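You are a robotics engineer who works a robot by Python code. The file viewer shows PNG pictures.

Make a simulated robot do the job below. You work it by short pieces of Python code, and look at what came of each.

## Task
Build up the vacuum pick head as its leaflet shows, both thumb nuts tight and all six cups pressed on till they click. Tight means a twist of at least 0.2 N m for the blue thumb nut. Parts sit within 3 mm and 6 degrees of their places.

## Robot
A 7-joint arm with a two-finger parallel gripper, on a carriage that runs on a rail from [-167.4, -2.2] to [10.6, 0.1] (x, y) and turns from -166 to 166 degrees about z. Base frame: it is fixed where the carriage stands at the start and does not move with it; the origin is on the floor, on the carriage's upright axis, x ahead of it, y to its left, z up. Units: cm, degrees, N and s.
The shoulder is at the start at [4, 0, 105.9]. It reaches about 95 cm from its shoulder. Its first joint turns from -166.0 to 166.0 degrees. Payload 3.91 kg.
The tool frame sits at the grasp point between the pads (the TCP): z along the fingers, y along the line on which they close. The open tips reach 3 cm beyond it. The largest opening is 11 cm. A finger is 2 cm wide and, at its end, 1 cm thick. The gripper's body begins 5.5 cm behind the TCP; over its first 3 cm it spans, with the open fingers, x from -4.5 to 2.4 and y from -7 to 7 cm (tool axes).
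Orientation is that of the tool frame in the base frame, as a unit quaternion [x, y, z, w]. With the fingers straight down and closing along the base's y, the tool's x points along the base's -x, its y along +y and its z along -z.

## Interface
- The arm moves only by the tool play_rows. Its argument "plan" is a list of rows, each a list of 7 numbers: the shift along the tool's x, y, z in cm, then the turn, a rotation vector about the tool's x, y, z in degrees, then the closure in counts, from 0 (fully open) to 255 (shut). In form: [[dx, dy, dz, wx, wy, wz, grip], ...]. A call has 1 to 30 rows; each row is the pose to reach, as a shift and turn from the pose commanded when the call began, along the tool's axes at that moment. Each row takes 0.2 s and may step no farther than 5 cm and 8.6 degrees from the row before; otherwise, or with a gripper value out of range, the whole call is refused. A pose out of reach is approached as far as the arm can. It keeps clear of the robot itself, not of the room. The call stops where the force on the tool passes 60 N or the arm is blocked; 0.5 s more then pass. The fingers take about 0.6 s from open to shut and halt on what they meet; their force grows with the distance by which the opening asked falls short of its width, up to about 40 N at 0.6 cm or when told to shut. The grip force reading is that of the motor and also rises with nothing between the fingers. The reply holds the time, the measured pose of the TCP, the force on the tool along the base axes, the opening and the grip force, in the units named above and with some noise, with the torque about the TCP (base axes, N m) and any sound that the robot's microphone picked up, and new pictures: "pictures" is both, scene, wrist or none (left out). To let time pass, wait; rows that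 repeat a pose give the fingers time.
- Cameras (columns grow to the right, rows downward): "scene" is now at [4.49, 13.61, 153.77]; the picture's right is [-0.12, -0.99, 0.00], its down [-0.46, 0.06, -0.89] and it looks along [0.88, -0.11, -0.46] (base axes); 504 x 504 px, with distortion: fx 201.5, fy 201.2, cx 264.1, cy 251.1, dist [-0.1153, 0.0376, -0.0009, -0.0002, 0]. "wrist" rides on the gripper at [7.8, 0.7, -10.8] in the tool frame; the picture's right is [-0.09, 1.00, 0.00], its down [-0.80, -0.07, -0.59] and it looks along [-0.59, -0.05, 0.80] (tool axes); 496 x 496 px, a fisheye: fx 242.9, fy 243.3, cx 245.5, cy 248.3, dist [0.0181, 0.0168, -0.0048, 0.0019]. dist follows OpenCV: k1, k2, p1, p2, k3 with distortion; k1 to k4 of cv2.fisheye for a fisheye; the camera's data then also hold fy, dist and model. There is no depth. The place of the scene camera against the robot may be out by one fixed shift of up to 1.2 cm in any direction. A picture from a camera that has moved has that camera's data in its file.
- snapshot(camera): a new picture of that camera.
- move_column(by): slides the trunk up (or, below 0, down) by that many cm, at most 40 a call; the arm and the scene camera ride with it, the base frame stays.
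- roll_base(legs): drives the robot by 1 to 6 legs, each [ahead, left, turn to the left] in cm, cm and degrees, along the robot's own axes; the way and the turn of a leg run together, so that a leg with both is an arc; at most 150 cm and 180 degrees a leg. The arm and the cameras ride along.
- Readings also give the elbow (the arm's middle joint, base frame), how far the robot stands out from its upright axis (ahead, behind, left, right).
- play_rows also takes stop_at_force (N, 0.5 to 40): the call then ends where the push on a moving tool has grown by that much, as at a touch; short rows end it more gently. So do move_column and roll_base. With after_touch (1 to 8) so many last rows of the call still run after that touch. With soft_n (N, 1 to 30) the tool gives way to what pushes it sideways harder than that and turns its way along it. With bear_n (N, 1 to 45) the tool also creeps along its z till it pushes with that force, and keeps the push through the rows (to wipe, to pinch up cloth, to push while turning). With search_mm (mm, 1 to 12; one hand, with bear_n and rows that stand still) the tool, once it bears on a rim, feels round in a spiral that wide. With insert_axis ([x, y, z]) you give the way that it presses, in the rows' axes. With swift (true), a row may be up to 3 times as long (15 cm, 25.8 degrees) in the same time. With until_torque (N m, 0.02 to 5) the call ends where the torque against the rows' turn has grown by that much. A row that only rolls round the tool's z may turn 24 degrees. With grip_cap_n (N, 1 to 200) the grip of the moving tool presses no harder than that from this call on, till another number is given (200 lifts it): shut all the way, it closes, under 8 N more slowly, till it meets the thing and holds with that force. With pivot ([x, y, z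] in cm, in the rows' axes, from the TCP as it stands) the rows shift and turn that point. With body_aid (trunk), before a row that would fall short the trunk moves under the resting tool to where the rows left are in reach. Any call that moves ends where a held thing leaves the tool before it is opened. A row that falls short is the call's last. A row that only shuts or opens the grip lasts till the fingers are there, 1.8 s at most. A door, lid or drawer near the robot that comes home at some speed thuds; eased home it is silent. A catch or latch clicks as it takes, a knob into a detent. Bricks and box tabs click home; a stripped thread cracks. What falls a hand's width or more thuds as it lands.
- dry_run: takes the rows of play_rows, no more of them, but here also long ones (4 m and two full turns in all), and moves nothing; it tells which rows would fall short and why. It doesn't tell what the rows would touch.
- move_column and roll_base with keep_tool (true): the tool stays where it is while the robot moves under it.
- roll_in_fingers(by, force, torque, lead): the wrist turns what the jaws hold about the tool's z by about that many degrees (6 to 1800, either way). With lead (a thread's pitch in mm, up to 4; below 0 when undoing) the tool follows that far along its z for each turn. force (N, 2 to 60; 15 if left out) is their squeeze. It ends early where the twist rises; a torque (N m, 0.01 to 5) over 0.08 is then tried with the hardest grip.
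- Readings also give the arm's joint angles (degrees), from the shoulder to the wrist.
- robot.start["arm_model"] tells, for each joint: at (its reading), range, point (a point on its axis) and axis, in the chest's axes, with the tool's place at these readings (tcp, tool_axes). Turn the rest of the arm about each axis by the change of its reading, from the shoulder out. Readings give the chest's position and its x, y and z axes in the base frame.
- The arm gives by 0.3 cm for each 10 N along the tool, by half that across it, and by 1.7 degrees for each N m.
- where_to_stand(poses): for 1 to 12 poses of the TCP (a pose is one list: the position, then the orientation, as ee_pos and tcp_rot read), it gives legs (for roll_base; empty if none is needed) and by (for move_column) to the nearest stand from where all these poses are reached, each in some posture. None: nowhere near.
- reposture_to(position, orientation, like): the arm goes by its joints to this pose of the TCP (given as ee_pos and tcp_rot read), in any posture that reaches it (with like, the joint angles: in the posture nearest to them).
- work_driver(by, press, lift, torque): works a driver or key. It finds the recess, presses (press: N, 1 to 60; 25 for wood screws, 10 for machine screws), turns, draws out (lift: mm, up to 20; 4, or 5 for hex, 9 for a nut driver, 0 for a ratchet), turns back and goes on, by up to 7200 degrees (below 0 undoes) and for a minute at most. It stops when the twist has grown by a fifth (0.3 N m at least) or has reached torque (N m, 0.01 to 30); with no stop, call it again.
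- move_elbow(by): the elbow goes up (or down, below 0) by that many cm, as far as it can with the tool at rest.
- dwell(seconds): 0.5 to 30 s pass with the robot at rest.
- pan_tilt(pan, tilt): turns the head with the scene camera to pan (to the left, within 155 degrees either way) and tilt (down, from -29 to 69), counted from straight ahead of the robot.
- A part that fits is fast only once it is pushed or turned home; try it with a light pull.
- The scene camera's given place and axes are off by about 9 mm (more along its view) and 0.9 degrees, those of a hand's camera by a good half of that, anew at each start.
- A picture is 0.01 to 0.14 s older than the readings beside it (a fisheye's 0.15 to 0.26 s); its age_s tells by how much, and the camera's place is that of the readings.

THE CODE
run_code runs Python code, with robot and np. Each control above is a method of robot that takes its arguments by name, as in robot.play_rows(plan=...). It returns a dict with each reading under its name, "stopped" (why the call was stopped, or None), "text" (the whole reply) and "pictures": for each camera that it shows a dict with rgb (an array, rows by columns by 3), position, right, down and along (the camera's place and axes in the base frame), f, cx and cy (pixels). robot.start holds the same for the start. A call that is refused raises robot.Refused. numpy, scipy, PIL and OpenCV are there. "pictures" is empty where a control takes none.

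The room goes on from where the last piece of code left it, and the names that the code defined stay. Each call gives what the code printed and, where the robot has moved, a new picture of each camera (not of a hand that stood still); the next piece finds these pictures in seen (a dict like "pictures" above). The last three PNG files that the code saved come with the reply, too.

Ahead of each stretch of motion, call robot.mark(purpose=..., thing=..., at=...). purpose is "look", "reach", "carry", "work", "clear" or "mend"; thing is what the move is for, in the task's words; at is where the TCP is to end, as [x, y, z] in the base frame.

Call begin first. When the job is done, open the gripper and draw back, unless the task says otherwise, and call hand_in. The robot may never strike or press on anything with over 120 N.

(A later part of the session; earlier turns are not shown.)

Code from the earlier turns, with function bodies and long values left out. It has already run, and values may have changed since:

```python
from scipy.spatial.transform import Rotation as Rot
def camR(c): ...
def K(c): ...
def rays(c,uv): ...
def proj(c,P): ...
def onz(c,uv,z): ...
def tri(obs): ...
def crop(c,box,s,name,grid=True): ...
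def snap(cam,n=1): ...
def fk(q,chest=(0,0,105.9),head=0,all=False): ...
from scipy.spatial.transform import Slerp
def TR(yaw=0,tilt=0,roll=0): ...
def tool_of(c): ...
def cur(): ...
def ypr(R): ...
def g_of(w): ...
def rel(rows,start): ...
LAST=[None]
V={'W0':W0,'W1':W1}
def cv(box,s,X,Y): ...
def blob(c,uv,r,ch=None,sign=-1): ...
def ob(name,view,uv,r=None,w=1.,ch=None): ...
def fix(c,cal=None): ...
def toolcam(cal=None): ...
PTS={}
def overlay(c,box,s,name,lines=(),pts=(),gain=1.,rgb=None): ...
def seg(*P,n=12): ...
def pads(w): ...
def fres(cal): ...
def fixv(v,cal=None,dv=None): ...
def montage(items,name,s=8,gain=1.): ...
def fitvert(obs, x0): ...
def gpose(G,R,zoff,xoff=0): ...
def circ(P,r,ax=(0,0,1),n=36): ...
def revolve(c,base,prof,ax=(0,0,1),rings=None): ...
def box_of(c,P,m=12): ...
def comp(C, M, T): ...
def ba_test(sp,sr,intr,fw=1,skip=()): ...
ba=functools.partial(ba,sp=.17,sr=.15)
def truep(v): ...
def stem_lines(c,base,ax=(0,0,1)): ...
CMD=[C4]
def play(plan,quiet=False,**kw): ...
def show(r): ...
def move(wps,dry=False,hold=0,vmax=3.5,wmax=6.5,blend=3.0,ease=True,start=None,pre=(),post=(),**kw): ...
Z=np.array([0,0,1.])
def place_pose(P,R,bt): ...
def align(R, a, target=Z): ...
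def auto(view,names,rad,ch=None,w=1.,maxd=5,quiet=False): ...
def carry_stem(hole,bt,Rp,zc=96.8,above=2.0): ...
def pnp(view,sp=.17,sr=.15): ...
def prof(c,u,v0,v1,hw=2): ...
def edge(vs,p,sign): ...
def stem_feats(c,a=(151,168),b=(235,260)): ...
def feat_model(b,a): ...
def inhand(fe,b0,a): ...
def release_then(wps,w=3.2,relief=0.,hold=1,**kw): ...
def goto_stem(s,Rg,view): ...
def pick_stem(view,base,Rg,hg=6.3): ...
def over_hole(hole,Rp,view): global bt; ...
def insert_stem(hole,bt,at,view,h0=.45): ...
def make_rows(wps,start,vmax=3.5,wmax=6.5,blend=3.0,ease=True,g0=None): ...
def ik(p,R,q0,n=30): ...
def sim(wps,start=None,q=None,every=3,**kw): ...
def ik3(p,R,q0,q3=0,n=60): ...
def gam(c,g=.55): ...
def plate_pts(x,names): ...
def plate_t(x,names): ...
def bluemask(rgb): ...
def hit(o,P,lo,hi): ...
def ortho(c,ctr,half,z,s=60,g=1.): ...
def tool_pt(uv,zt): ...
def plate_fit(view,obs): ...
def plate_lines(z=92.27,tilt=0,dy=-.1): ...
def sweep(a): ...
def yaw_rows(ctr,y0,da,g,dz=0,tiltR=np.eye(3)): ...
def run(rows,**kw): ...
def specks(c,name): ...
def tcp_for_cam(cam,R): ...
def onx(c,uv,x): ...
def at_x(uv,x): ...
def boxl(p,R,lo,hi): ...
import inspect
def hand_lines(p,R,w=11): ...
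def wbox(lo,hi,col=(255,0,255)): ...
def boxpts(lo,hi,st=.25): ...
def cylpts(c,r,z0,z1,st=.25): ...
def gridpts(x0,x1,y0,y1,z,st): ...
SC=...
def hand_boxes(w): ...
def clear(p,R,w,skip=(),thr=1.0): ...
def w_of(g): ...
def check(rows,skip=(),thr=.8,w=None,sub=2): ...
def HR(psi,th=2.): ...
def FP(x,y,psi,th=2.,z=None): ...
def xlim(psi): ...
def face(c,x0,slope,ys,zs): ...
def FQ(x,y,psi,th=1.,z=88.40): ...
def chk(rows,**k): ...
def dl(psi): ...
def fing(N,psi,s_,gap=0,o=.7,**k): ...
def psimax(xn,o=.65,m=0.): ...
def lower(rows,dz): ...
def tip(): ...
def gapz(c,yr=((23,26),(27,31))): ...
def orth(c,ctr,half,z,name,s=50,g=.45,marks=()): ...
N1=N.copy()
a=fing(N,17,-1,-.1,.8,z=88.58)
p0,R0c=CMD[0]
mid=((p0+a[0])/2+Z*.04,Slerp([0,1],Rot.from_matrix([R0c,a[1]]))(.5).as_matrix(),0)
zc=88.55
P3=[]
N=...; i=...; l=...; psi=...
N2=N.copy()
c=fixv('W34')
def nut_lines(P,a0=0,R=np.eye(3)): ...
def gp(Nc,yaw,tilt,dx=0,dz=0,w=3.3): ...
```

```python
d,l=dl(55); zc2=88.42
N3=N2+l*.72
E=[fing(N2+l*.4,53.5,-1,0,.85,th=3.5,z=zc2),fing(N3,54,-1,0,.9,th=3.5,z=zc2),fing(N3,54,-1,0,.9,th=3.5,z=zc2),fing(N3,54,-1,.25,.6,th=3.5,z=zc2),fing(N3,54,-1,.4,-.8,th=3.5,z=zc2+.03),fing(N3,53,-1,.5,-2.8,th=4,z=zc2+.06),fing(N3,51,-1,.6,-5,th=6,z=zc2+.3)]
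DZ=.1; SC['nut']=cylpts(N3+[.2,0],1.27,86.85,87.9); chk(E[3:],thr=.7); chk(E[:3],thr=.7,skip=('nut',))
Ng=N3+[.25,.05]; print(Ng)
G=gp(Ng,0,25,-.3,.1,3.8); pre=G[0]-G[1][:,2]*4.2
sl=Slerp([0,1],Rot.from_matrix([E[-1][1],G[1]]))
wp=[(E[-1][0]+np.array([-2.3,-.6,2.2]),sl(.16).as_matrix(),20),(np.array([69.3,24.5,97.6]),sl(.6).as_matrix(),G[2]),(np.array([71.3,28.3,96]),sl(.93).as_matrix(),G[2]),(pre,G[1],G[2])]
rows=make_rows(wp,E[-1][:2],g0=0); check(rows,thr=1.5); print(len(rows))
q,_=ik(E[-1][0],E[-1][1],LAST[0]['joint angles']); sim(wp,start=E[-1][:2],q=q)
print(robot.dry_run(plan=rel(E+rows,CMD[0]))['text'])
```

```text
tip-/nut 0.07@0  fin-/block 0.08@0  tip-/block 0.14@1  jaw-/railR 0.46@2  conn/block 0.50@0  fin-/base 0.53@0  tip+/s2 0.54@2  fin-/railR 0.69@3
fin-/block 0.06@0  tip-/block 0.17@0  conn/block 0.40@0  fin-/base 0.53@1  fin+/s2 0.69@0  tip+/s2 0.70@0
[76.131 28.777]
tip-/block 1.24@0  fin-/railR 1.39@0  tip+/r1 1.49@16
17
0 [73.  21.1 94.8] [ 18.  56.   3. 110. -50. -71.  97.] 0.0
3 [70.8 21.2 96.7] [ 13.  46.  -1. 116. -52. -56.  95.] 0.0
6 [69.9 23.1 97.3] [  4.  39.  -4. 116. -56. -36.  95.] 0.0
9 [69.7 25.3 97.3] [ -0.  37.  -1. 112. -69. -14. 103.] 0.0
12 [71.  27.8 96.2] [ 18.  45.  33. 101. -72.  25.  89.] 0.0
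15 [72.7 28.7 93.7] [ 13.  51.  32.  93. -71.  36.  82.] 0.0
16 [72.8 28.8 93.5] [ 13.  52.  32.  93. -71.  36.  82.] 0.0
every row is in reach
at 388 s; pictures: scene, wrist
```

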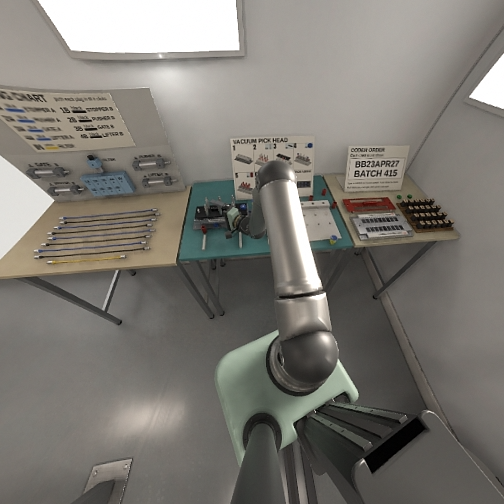

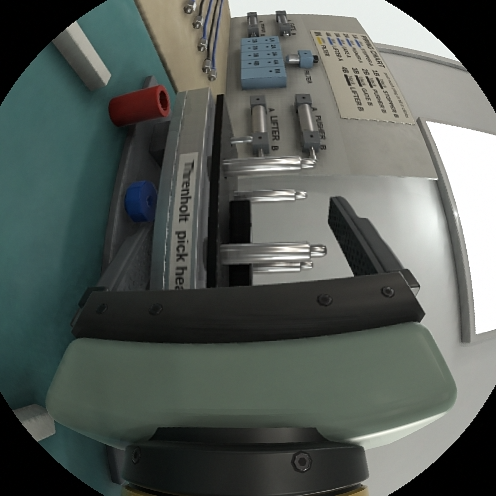

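```python
zc2=88.36
E=[fing(N2+l*.4,53.5,-1,0,.85,th=3.5,z=zc2),fing(N3,54,-1,0,.9,th=3.5,z=zc2),fing(N3,54,-1,0,.9,th=3.5,z=zc2),fing(N3,54,-1,.25,.6,th=3.7,z=zc2),fing(N3,53,-1,.4,-.8,th=4.8,z=zc2-.03),fing(N3,51,-1,.5,-2.8,th=7,z=zc2),fing(N3,48,-1,.6,-5,th=11,z=zc2+.3)]
def chk(rows,**k): check([(p-Z*DZ,R,g) for p,R,g in rows],w=11,**k)
chk(E,thr=.7,skip=('nut',))
def AR(az,tilt,roll): return TR(az,tilt)@Rot.from_euler('z',roll,degrees=True).as_matrix()
print(np.round(Rot.from_matrix(AR(48,79,90).T@E[-1][1]).as_rotvec(degrees=True)))
for azs in((33,24,18),(30,20,14)):
    wp=[(E[-1][0]+np.array([-2.6,.6,2.2]),AR(azs[0],66,65),30),(np.array([69.5,25.3,97.3]),AR(azs[1],50,32),G[2]),(np.array([71.0,28.0,96.2]),AR(azs[2],33,12),G[2]),(pre,G[1],G[2])]
    rows=make_rows(wp,E[-1][:2],g0=0); check(rows,thr=1.5); print(len(rows))
    q,_=ik(E[-1][0],E[-1][1],LAST[0]['joint angles']); sim(wp,start=E[-1][:2],q=q,every=2)
```

```text
fin-/block 0.23@3  tip-/block 0.31@4  fin-/base 0.36@1  conn/block 0.40@0  tip+/s2 0.50@5  jaw-/railR 0.61@5  tip-/base 0.66@4
[0. 0. 0.]
tip-/block 1.28@0  tip-/base 1.42@0  tip+/r1 1.49@18
19
0 [73.1 21.7 94.7] [ 16.  54.   4. 112. -44. -65.  95.] 0.0
2 [72.1 22.  95.6] [ 11.  49.   1. 117. -35. -60.  86.] 0.0
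4 [71.  22.3 96.5] [  4.  44.  -2. 121. -24. -54.  75.] 0.0
6 [70.4 23.2 96.9] [ -2.  41.  -6. 121. -20. -45.  67.] 0.0
8 [69.9 24.3 97.1] [ -8.  39. -10. 120. -17. -35.  59.] 0.0
10 [69.7 25.5 97.2] [-16.  38. -15. 118. -14. -26.  51.] 0.0
12 [70.4 26.9 96.7] [-15.  39. -12. 111. -20. -10.  49.] 0.0
14 [71.4 28.1 95.6] [-12.  41.  -7. 103. -25.   6.  48.] 0.0
16 [72.5 28.7 93.9] [-13.  46.  -7.  95. -23.  17.  49.] 0.0
18 [72.8 28.8 93.5] [-14.  47.  -7.  93. -22.  20.  50.] 0.0
tip-/block 1.29@0  tip-/base 1.42@0  tip+/r1 1.49@17
18
0 [73.1 21.7 94.7] [ 16.  54.   4. 113. -43. -65.  95.] 0.0
2 [72.1 22.  95.6] [ 11.  49.   1. 118. -33. -59.  85.] 0.0
4 [71.  22.3 96.5] [  3.  44.  -2. 122. -19. -53.  73.] 0.0
6 [70.3 23.3 96.9] [ -4.  41.  -6. 122. -14. -44.  64.] 0.0
8 [69.8 24.5 97.1] [-12.  39. -11. 120.  -9. -33.  55.] 0.0
10 [69.8 25.8 97.1] [-19.  39. -16. 117.  -7. -21.  47.] 0.0
12 [70.6 27.3 96.5] [-18.  40. -14. 109. -12.  -5.  44.] 0.0
14 [71.9 28.4 94.9] [-17.  44. -11.  99. -14.  11.  43.] 0.0
16 [72.7 28.7 93.6] [-17.  47. -11.  94. -14.  18.  43.] 0.0
17 [72.8 28.8 93.5] [-17.  47. -11.  93. -14.  19.  43.] 0.0
at 388 s; pictures: none, as the robot has not moved
```

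```python
r=run(E,stop_at_force=6)
if not r['stopped']:
    robot.mark(purpose='reach',thing='blue thumb nut',at=[float(x) for x in G[0]])
    r=move(wp,hold=2,pictures='wrist')
V['W35']=snap('wrist',3); c=fixv('W35')
L=nut_lines((Ng[0],Ng[1],86.5),36)+[(seg((75.52,20,86.5),(75.45,39.4,86.5),n=30),(255,255,0)),(seg((76.6,12.5,88.7),(76.45,37.6,88.7),n=30),(0,255,0)),(seg((76.6,12.5,91.38),(76.45,37.6,91.38),n=30),(0,255,0)),(circ((73.78,33.53,89.25),1.0),(0,255,255))]
overlay(c,(170,140,370,290),6,'m5.png',L,rgb=gam(c,.6))
```

```text
t 391.2 stop None F [0.5, 0.4, -0.7] T [0.02, -0.02, -0.03] open 11.0 ff 0.1 q [16.3, 55.3, 3.3, 111.6, -44.9, -67.4, 97.6]
    p [73.371 21.474 94.528] ypr [-42.115  -0.037  78.87 ] rep-cmd [ 0.   -0.2   0.01] [-0.1 -0.  -0.1]
t 395.4 stop None F [-0.1, -0.3, -0.4] T [0.01, -0.04, 0.01] open 3.84 ff 0.1 q [-16.6, 47.3, -10.9, 93.0, -13.8, 19.1, 43.0]
    {'mean force': [0.82, -0.15, -0.52]}
    p [72.742 28.803 93.57 ] ypr [ 0.038 25.002  0.025] rep-cmd [-0.05  0.03  0.07] [0. 0. 0.]
at 395 s; pictures: scene, wrist, m5.png
```

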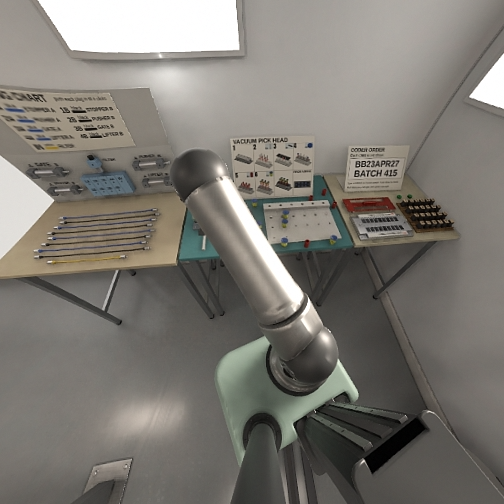

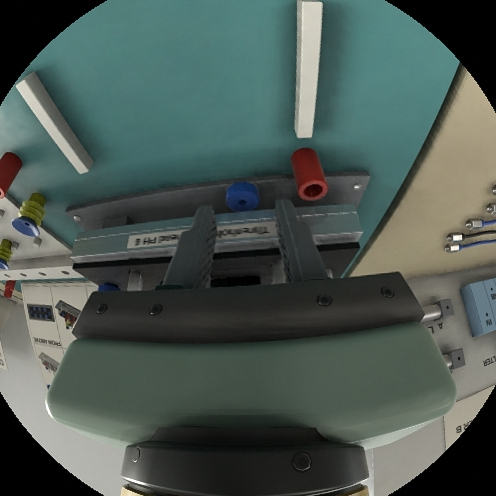

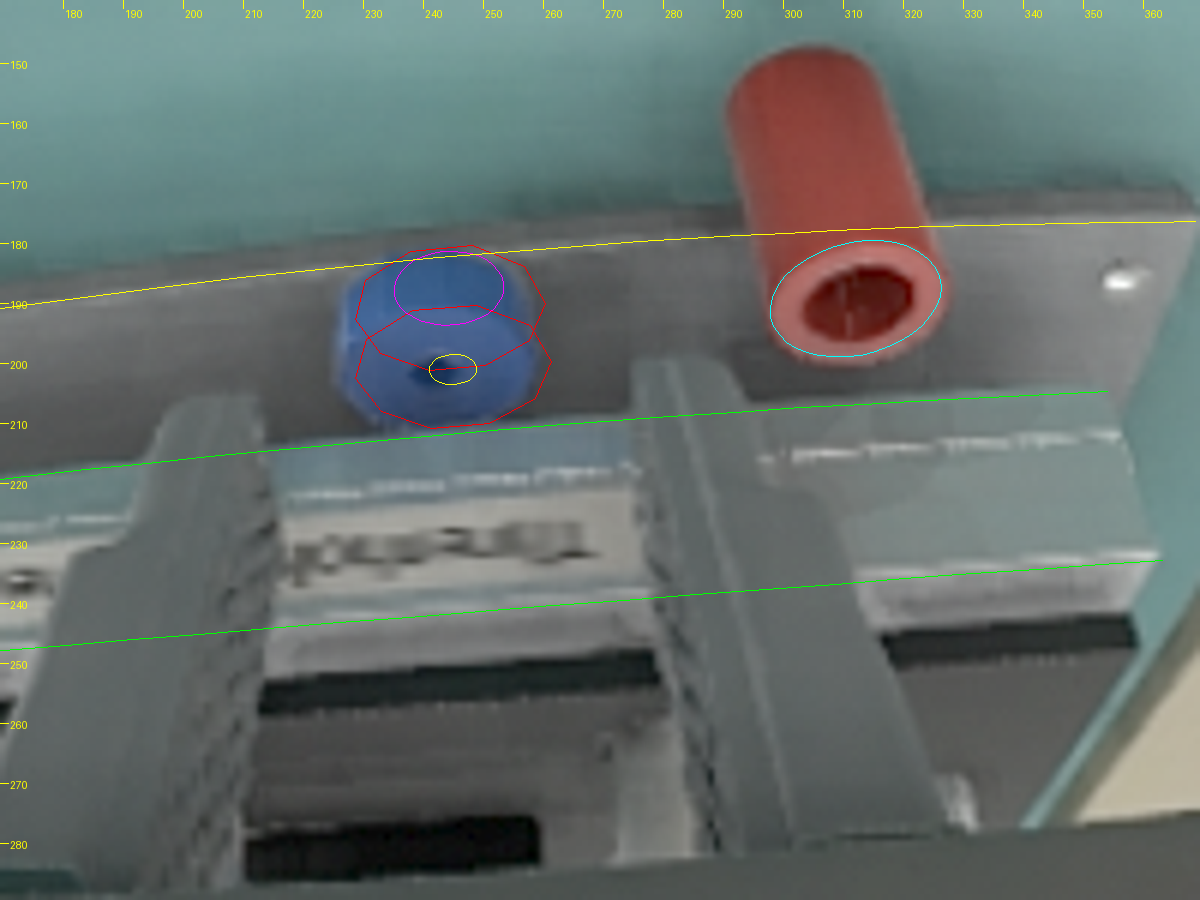

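```python
c=fixv('W35'); uv=blob(c,(241.5,201.3),4.5); print(uv, onz(c,uv,87.93))
Ng=np.array([76.17,28.53])
G=gp(Ng,0,25,-.3,.08,3.8); g0=G[0]+np.array([.03,-.02,-.04])
rows=make_rows([(g0-G[1][:,2]*2.2,G[1],G[2]),(g0,G[1],G[2])],CMD[0],vmax=.9)
r=run(rows,stop_at_force=6)
if not r['stopped']:
    r=play([[0,0,0,0,0,0,255]]*2,grip_cap_n=15,pictures='wrist')
V['W36']=snap('wrist',3); c=fixv('W36')
overlay(c,(195,170,295,260),10,'m5.png',nut_lines((Ng[0],Ng[1],86.5),36),rgb=gam(c,.6))
```

```text
(np.float64(241.84110694249253), np.float64(202.3023832902221)) [[76.245 28.515 87.93 ]]
t 397.7 stop None F [-0.6, 1.2, 3.8] T [0.18, -0.04, 0.02] open 3.84 ff 0.2 q [-14.9, 52.8, -10.3, 89.2, -13.5, 17.0, 42.4]
    p [74.665 28.431 89.756] ypr [-0.04  24.943  0.207] rep-cmd [ 0.03 -0.08  0.13] [-0.  -0.1  0.2]
t 399.8 stop None F [-3.0, 0.9, 4.5] T [0.1, 0.07, 0.05] open 2.46 ff 12.1 q [-15.0, 52.9, -10.3, 89.0, -13.4, 17.3, 42.3]
    {'mean force': [-2.12, 1.26, 3.96]}
    p [74.507 28.508 89.834] ypr [ 0.037 24.783  0.16 ] rep-cmd [-0.12 -0.    0.21] [ 0.  -0.2  0.2]
at 400 s; pictures: scene, wrist, m5.png
```

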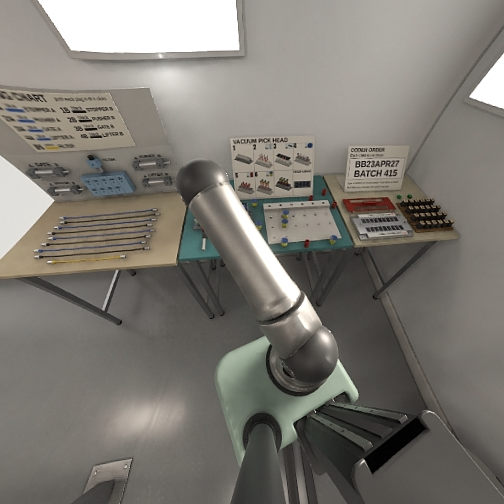

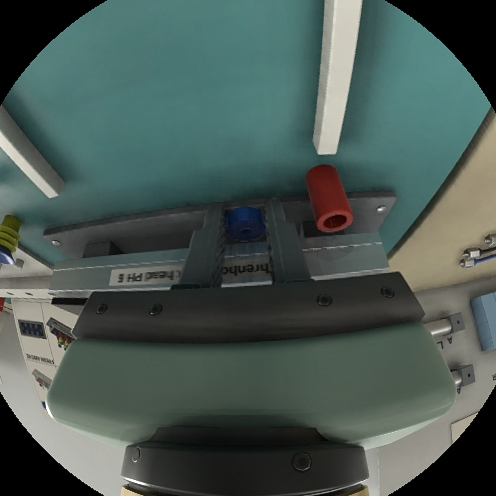

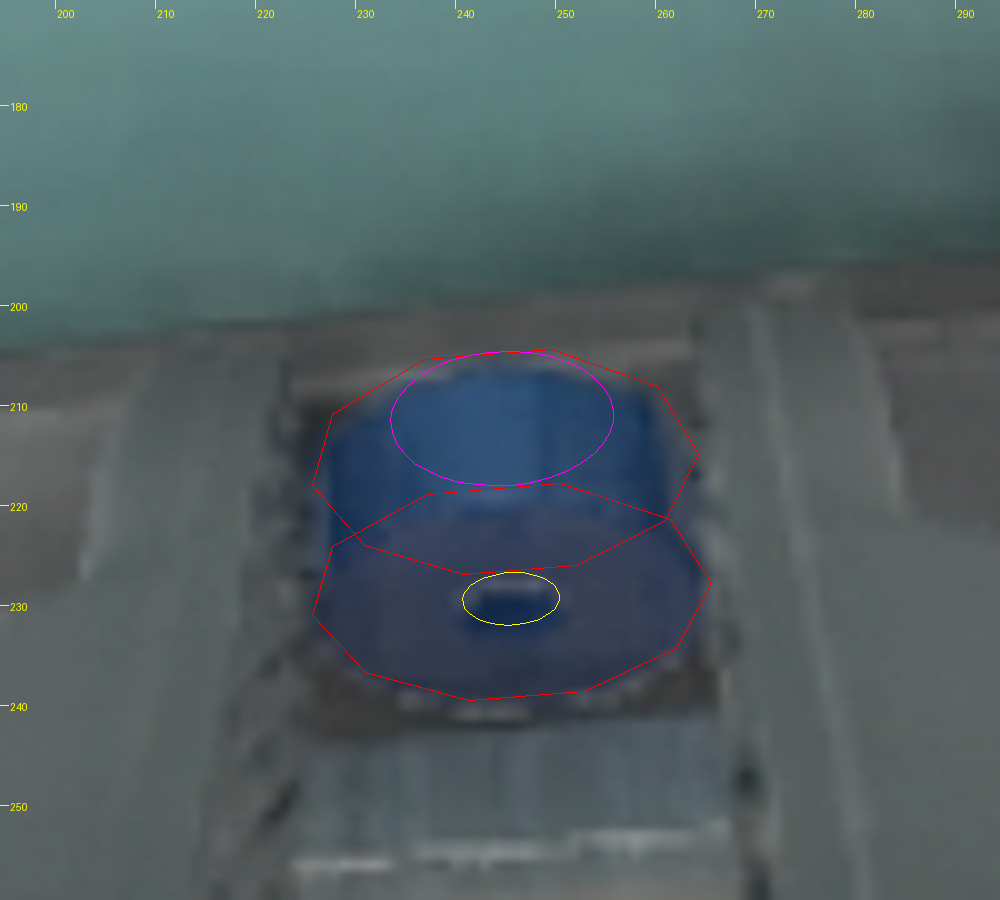

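```python
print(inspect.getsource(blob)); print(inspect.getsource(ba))
for v in('W35','W36'):
    c=fixv(v)
    L=[(seg((75.56,10.7,86.45),(75.42,39.4,86.45),n=30),(255,255,0)),(seg((76.62,12.5,88.65),(76.45,37.55,88.65),n=30),(0,255,0)),(seg((76.62,12.5,91.33),(76.45,37.55,91.33),n=30),(0,255,0)),(circ(PTS['r1'],1.08),(0,255,255)),(circ(PTS['r2'],1.08),(0,255,255)),(circ(PTS['c2'],1.65),(0,255,255))]
    L+=wbox((62.8,32.63,85.85),(71.05,33.6,87.0))+wbox((62.8,16.17,85.85),(71.25,17.14,87.0))
    overlay(c,(0,100,420,320),4,v+'.png',L,pts=[PTS['mA'],PTS['c2']],rgb=gam(c,.6))
```

```text
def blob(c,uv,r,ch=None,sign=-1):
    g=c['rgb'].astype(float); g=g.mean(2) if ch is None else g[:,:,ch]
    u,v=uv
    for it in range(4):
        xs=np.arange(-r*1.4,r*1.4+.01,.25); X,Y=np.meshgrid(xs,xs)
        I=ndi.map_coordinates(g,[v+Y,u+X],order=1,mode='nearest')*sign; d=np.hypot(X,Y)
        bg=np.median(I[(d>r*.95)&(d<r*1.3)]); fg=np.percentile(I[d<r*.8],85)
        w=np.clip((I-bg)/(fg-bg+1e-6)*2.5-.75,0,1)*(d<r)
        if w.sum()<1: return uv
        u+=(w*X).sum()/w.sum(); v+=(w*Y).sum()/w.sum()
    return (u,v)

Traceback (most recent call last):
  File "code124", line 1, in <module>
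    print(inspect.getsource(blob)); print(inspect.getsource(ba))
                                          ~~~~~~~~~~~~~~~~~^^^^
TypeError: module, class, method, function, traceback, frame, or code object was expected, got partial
at 400 s; pictures: none, as the robot has not moved
```

```python
for v in('W35','W36'):
    c=fixv(v)
    L=[(seg((75.56,10.7,86.45),(75.42,39.4,86.45),n=30),(255,255,0)),(seg((76.62,12.5,88.65),(76.45,37.55,88.65),n=30),(0,255,0)),(seg((76.62,12.5,91.33),(76.45,37.55,91.33),n=30),(0,255,0)),(circ(PTS['r1'],1.08),(0,255,255)),(circ(PTS['r2'],1.08),(0,255,255)),(circ(PTS['c2'],1.65),(0,255,255))]
    L+=wbox((62.8,32.63,85.85),(71.05,33.6,87.0))+wbox((62.8,16.17,85.85),(71.25,17.14,87.0))
    overlay(c,(0,100,420,320),4,v+'.png',L,pts=[PTS['mA'],PTS['c2']],rgb=gam(c,.6))
```

```text
at 400 s; pictures: W35.png, W36.png
```

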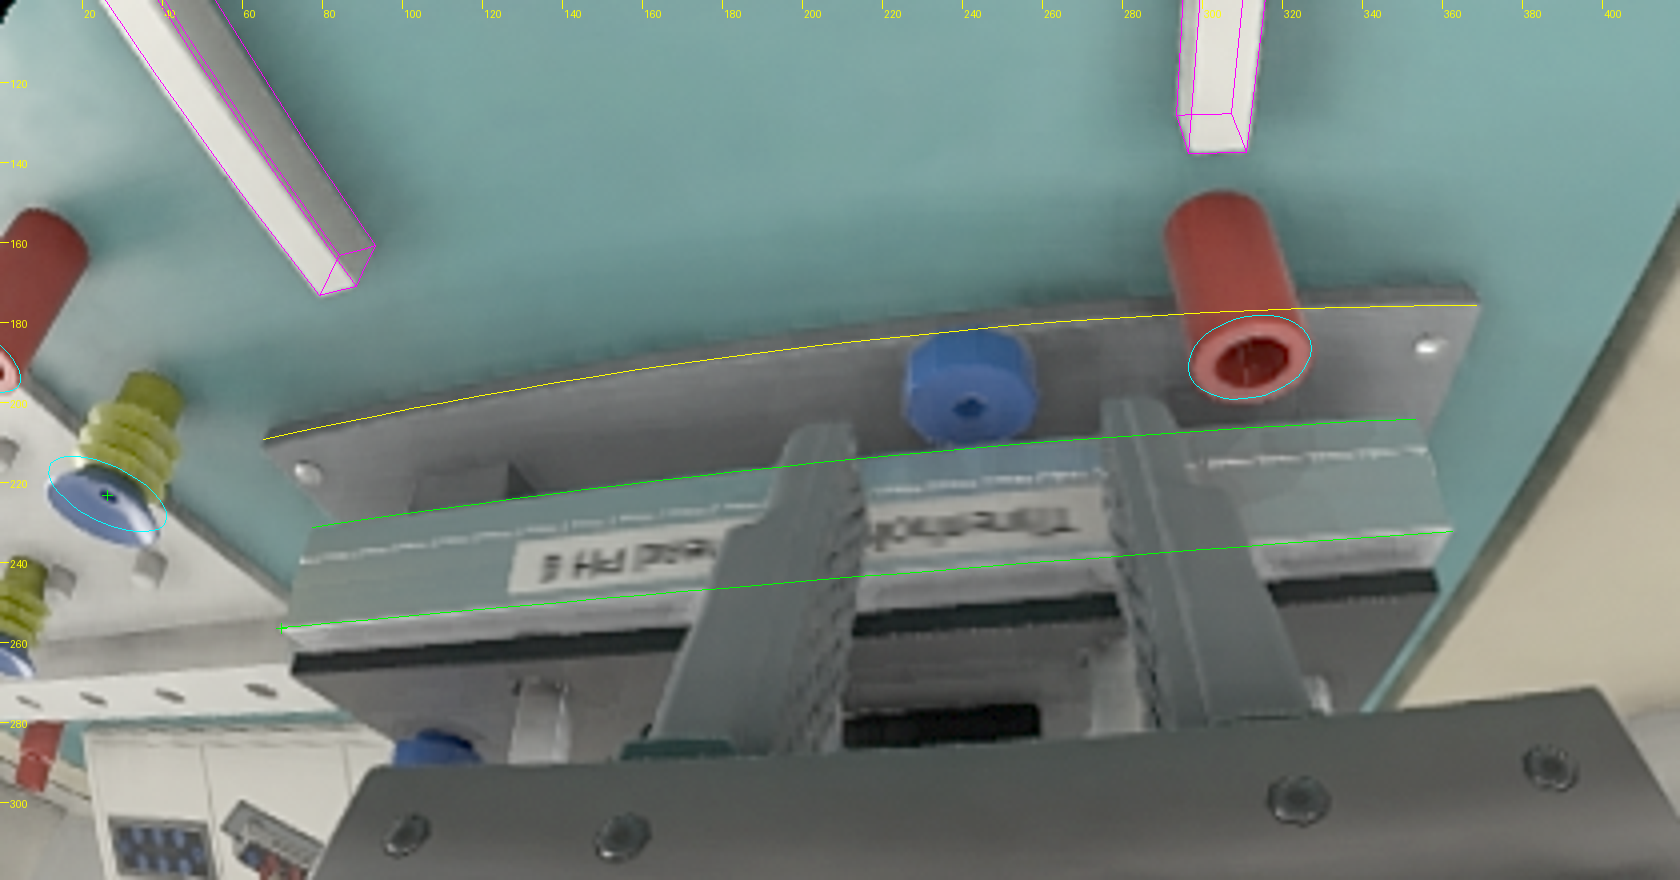

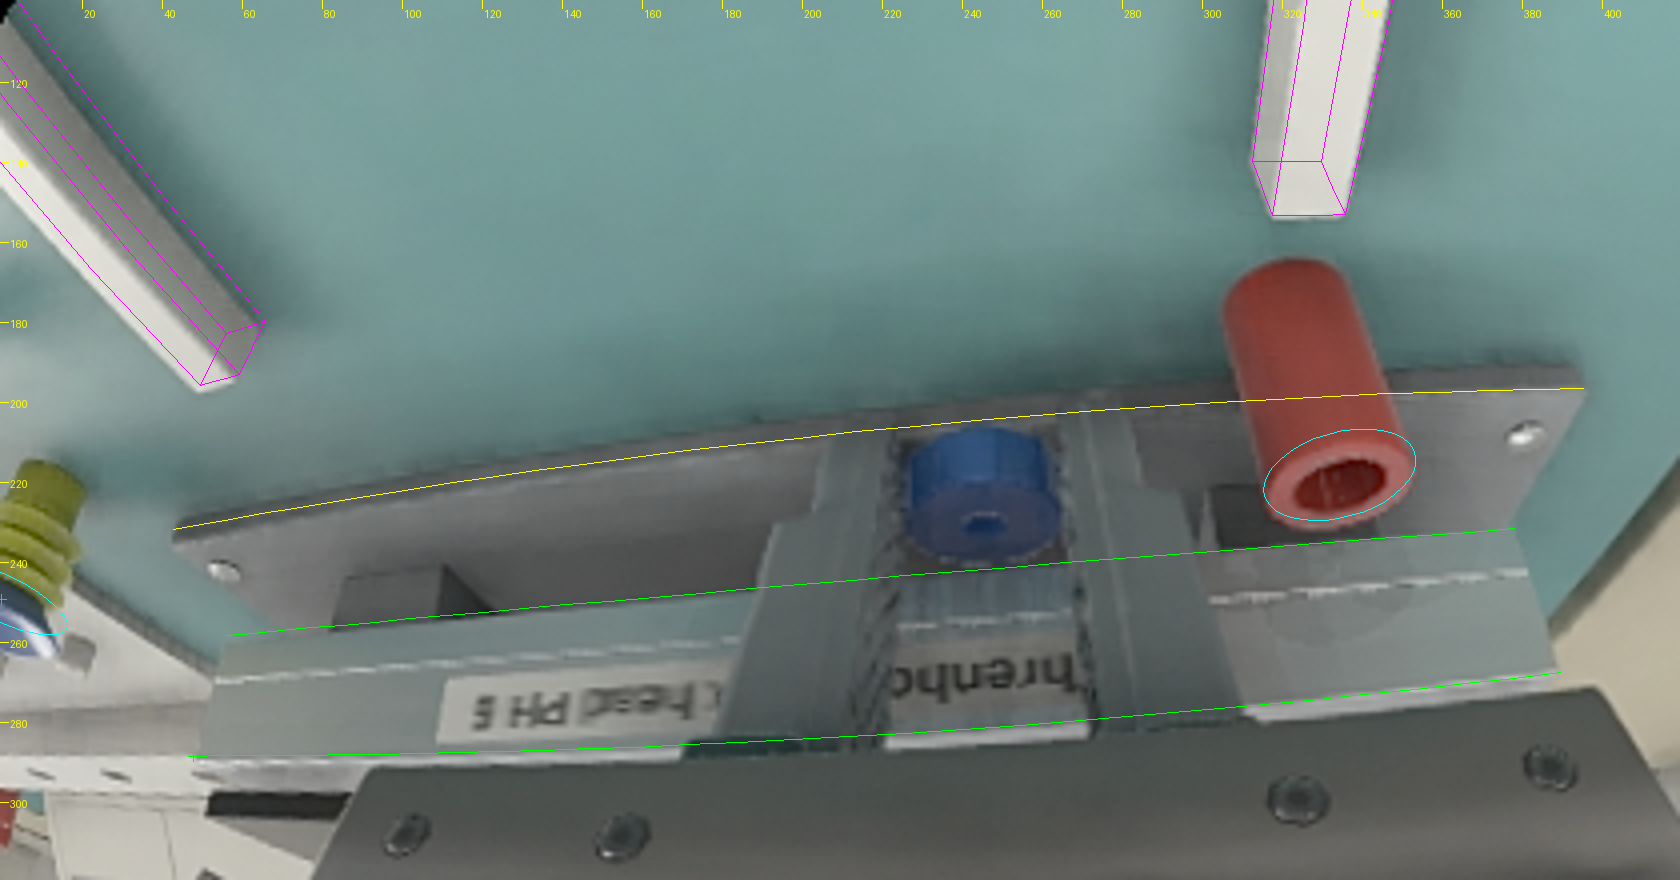

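```python
c=fixv('W36'); p,R=tool_of(V['W36'])
top=onz(c,(245.6,230.6),87.98)[0]; print(top)
NB=R.T@(top-Z*1.43-p); NA=R.T@Z; print('nut bottom in tool',NB,'axis',NA)
Rn=TR(0,24.8)
def npose(P,R=None):
    R=Rn if R is None else R
    return (np.array(P,float)-R@NB,R,255)
n0=CMD[0][0]+CMD[0][1]@NB; print(n0)
st=PTS['stL']
wp=[npose((n0[0]-.15,n0[1],86.85)),npose((74.6,n0[1],87.3)),npose((74.3,28.9,91.5)),npose((75.2,34.6,95.6)),npose((78,35.49,96.2)),npose((st[0],st[1],95.7))]
rows=make_rows(wp,CMD[0],vmax=2.2,blend=1.5); check(rows,w=2.5,thr=1.0)
# the nut itself
def partclear(rows,B,A,r,h,skip=(),thr=.8):
    best={}
    for i,(p,R,g) in enumerate(rows):
        b=p+R@B; a=R@A
        for n,P in SC.items():
            if n in skip: continue
            Q=P-b; t=Q@a; rad=np.linalg.norm(Q-np.outer(t,a),axis=1); d=np.c_[rad-r,np.abs(t-h/2)-h/2]
            D=(np.linalg.norm(np.maximum(d,0),axis=1)+np.minimum(d.max(1),0)).min()
            if D<thr and(n not in best or D<best[n][0]): best[n]=(D,i)
    print('part:',{k:(round(float(v[0]),2),v[1]) for k,v in best.items()})
SC.pop('nut',None); partclear(rows,NB,NA,1.3,1.43); print(len(rows)); move(wp,dry=True,vmax=2.2,blend=1.5); sim(wp,vmax=2.2,blend=1.5)
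```

```text
[76.232 28.522 87.98 ]
nut bottom in tool [-0.189  0.003  3.705] axis [-0.419  0.003 -0.908]
[76.369 28.513 86.351]
tip+/nut -0.20@0  tip-/nut 0.20@0  tip+/block 0.47@0  tip-/block 0.47@0  tip+/base 1.00@0  tip-/base 1.00@0
part: {'base': (0.49, 0), 'block': (0.27, 0)}
12
12 rows: every row is in reach
0 [74.2 28.5 90.2] [-15.  52. -10.  90. -13.  18.  42.] 0.0
3 [72.7 29.5 95.1] [-17.  46. -11.  92. -13.  21.  43.] 0.0
6 [73.8 34.5 98.8] [-20.  47. -10.  83. -13.  30.  44.] 0.0
9 [78.4 35.5 99.1] [-16.  53.  -8.  70. -11.  37.  40.] 0.0
11 [79.1 35.5 99. ] [-16.  54.  -8.  68. -11.  37.  40.] 0.0
at 400 s; pictures: scene, wrist
```

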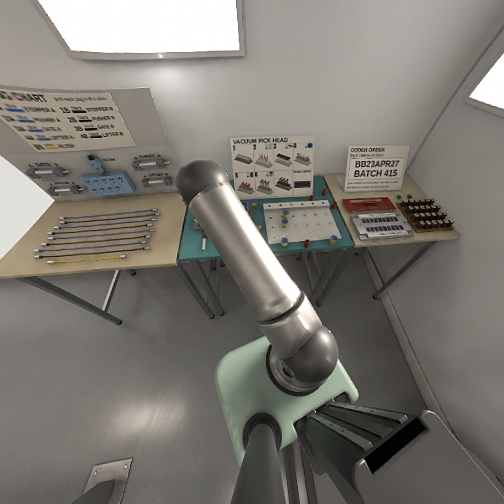

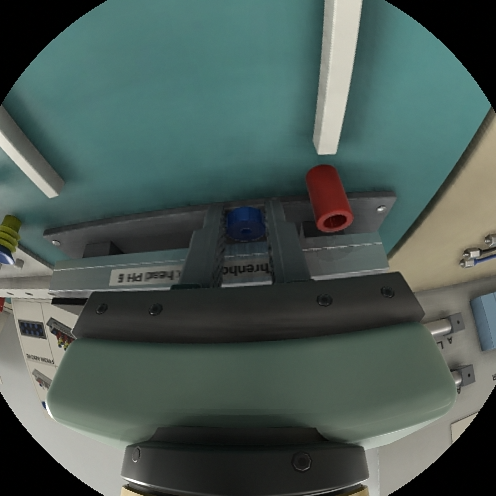

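```python
first=[npose((76.0,28.52,86.75)),npose((75.2,28.52,86.9)),npose((74.6,28.52,87.3))]
wp=[npose((74.3,28.9,91.5)),npose((75.2,34.6,95.6)),npose((78,35.49,96.2)),npose((st[0],st[1],95.7))]
rows=first+make_rows(wp,first[-1][:2],vmax=2.4,blend=1.5,g0=255); rows+=[rows[-1]]*2
partclear(rows,NB,NA,1.3,1.43); check(rows,w=2.5,thr=1.0)
robot.mark(purpose='carry',thing='blue thumb nut to the left stud',at=[float(x) for x in npose((st[0],st[1],92.7))[0]])
r=run(rows,pictures='wrist')
V['W37']=snap('wrist',3); c=fixv('W37'); p,R=tool_of(V['W37'])
Rv=align(np.eye(3),R@NA) if False else np.eye(3)
L=nut_lines(p+R@NB,36)+[(circ(st,.3),(0,255,0)),(circ((st[0],st[1],92.27),.35),(0,255,0)),(circ((78.47,31,92.27),.6),(0,255,255))]
print(p+R@NB,R@NA)
overlay(c,(195,160,295,260),10,'m5.png',L,rgb=gam(c,.6))
L+=[(seg((76.62,12.5,88.65),(76.45,37.55,88.65),n=30),(0,255,0)),(seg((76.62,12.5,91.33),(76.45,37.55,91.33),(85.4,37.62,91.33),n=30),(0,255,0)),(circ(PTS['r1'],1.08),(0,255,255))]
overlay(c,(60,20,380,300),4,'m6.png',L,rgb=gam(c,.6))
```

```text
part: {'base': (0.3, 0), 'block': (0.32, 1)}
tip+/block 0.44@0  tip-/block 0.44@0  tip+/base 0.77@0  tip-/base 0.77@0
t 404.0 stop None F [-0.8, -0.2, 0.7] T [-0.01, -0.02, -0.02] open 2.46 ff 12.0 q [-16.1, 53.6, -8.6, 68.7, -10.6, 37.3, 39.8]
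    {'mean force': [-0.06, -0.18, -0.38]}
    p [79.087 35.382 99.149] ypr [-0.198 24.829 -0.305] rep-cmd [ 0.01 -0.11  0.17] [-0.2  0.  -0.3]
[80.814 35.36  95.866] [-0.001  0.007  1.   ]
at 404 s; pictures: scene, wrist, m5.png, m6.png
```

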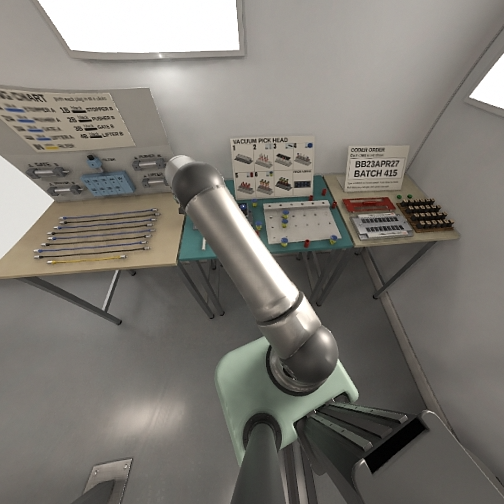

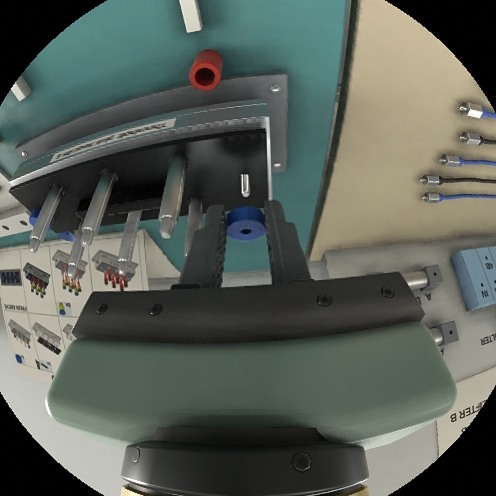

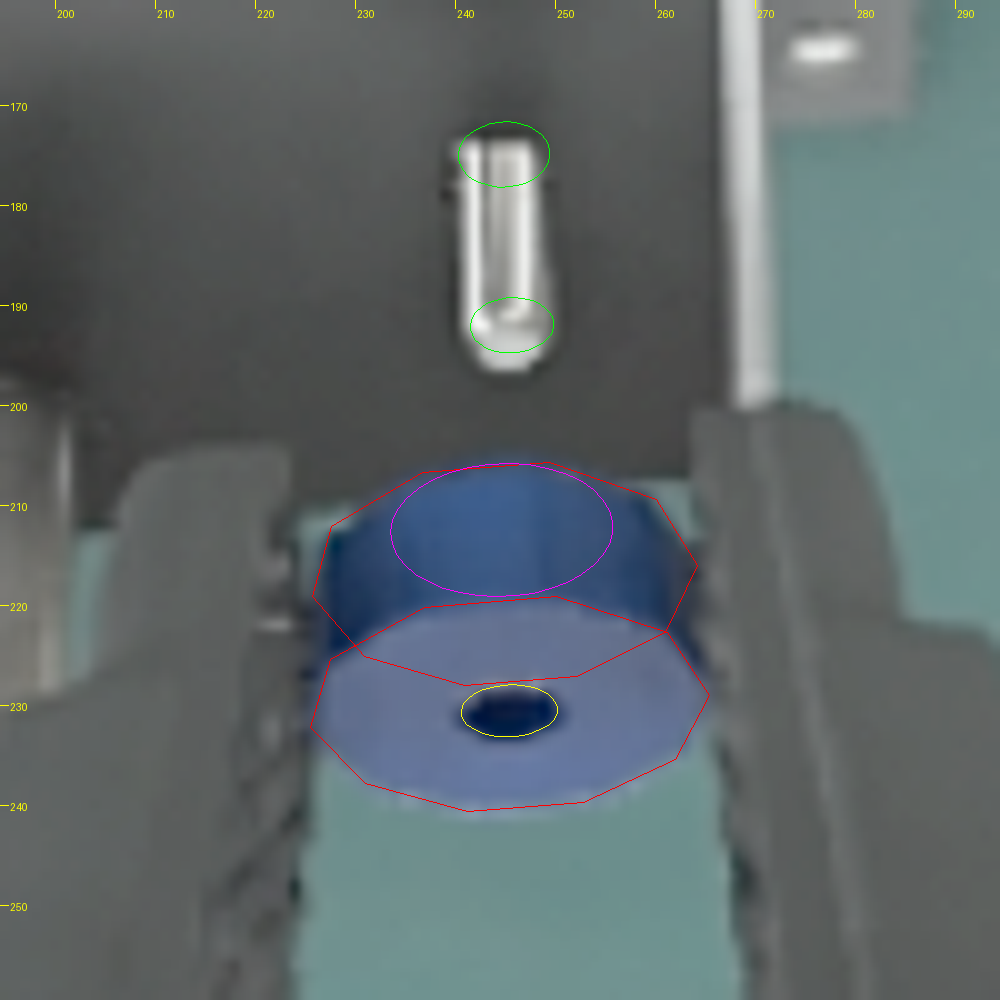

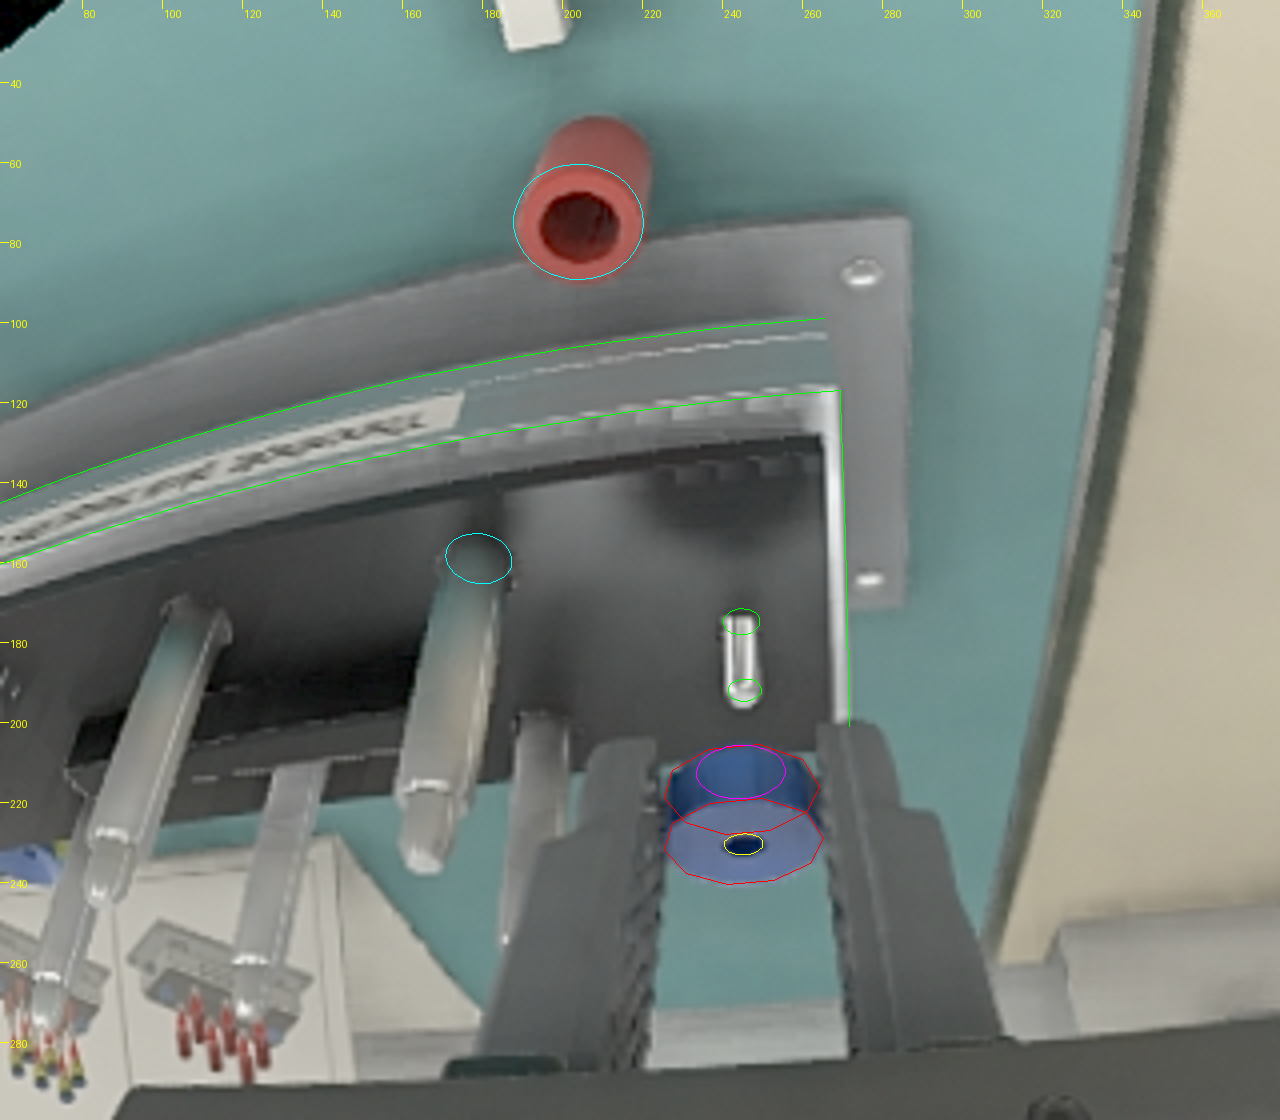

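```python
def part_now(B,A=None):
    p,R=cur(); return p+R@B
goal=np.array([80.85,35.46])
n=part_now(NB); d=np.r_[goal-n[:2],94.55-n[2]]
r=run([(CMD[0][0]+d*f,CMD[0][1],255) for f in(.6,1,1)],quiet=True)
n=part_now(NB); print(n); d=np.r_[goal-n[:2],0]
p0=CMD[0][0]+d
rows=[(p0-Z*h,CMD[0][1],255) for h in(.15,.35,.55,.75,1.0,1.25,1.5,1.75,2.0,2.2)]
r=run(rows,stop_at_force=4,pictures='wrist'); print(part_now(NB))
V['W38']=snap('wrist',3); c=fixv('W38'); p,R=tool_of(V['W38'])
L=nut_lines(p+R@NB,36)+[(circ(st,.3),(0,255,0)),(circ((st[0],st[1],92.27),.35),(0,255,0)),(circ((78.47,31,92.27),.6),(0,255,255))]
overlay(c,(195,160,295,260),10,'m5.png',L,rgb=gam(c,.6))
```

```text
[80.89  35.543 94.39 ]
t 406.6 stop stopped in row 5: the force on the tool changed by as much as was asked; the commanded pose now lies on the row's line, as far along as the tool got F [-1.1, -0.6, 0.4] T [-0.02, 0.01, -0.03] open 2.46 ff 11.8 q [-16.4, 55.0, -9.0, 69.1, -10.6, 35.4, 40.4]
    {'stopped in row 5': "the force on the tool changed by as much as was asked; the commanded pose now lies on the row's line, as far along as the tool got"}
    p [79.051 35.396 97.31 ] ypr [-0.275 25.042 -0.095] rep-cmd [-0.02 -0.11  1.84] [-0.3  0.2 -0.1]
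[80.791 35.385 94.033]
at 407 s; pictures: scene, wrist, m5.png
```

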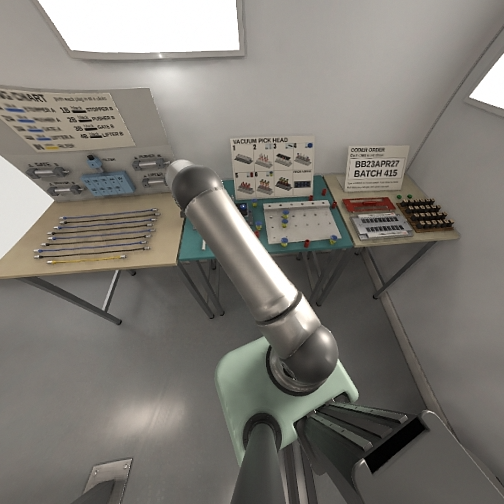

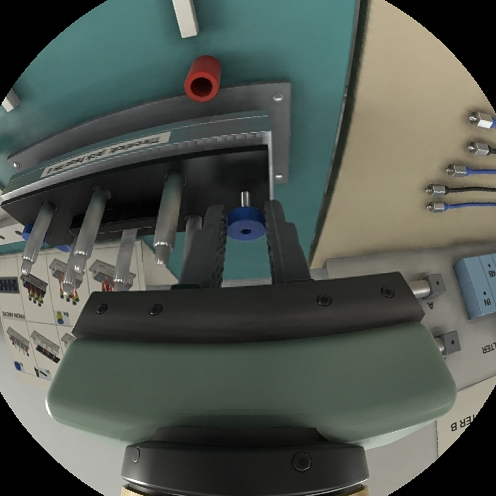

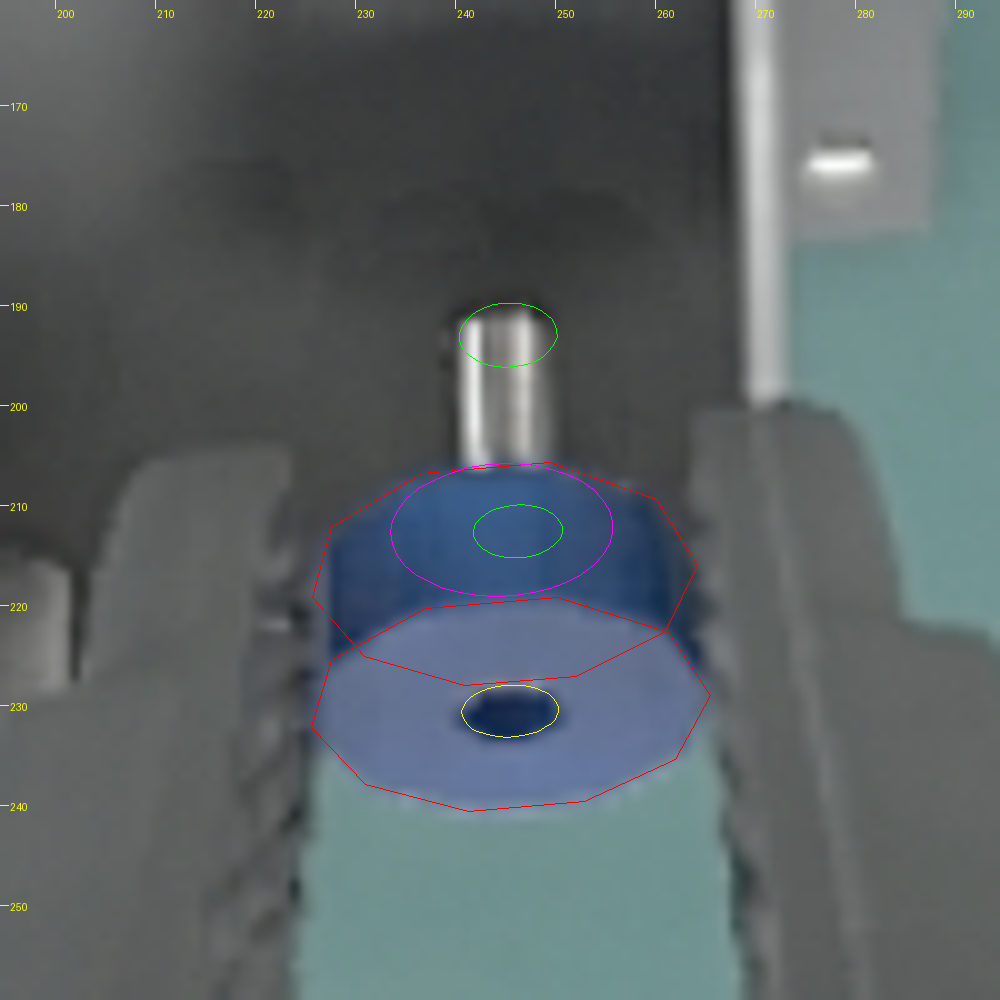

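```python
p,R=cur(); ax=R.T@(-Z)
robot.mark(purpose='work',thing='blue thumb nut onto the left stud',at=[float(x) for x in npose((st[0],st[1],92.7))[0]])
r=play([[0,0,0,0,0,0,255]]*3,bear_n=6,search_mm=2,insert_axis=[float(x) for x in ax],grip_cap_n=30,pictures='wrist'); print(part_now(NB)); print(r['text'][-400:])
V['W39']=snap('wrist',3); c=fixv('W39'); p,R=tool_of(V['W39'])
L=nut_lines(p+R@NB,36)+[(circ(st,.3),(0,255,0)),(circ((st[0],st[1],92.27),.35),(0,255,0)),(circ((78.47,31,92.27),.6),(0,255,255))]
overlay(c,(195,160,295,260),10,'m5.png',L,rgb=gam(c,.6))
```

```text
t 412.0 stop stopped in row 3: it sank and bears again, or is held from two sides; the commanded pose is now the measured one F [0.1, -1.2, 0.7] T [0.01, -0.05, 0.03] open 2.36 ff 24.4 q [-16.4, 56.6, -9.1, 68.4, -10.5, 34.8, 40.5]
    {'mean force': [-0.45, -0.17, 4.18], 'the tool went since the first touch': [0.12, 0.08, -1.43], 'stopped in row 3': 'it sank and bears again, or is held from two sides; the commanded pose is now the measured one'}
    p [79.266 35.36  95.848] ypr [-0.236 24.825 -0.327] rep-cmd [ 0.21 -0.04 -1.46] [ 0.  -0.2 -0.2]
[80.993 35.335 92.565]
 0.08, -1.43]
trunk travel left (down, up): [-58.4, 0.6]
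robot x, y, heading: [11.04, 0.35, 19.8]
stands out: [78.9, 192.2, 76.7, 20.9]
chest position: [10.87, 0.14, 113.81]
chest axes: [[0.9398, 0.3416, 0.0001], [-0.3416, 0.9398, 0.0], [-0.0001, 0.0, 1.0]]
head pan, tilt: [-25.1, 55.0]
stopped in row 3: it sank and bears again, or is held from two sides; the commanded pose is now the measured one
at 412 s; pictures: scene, wrist, m5.png
```

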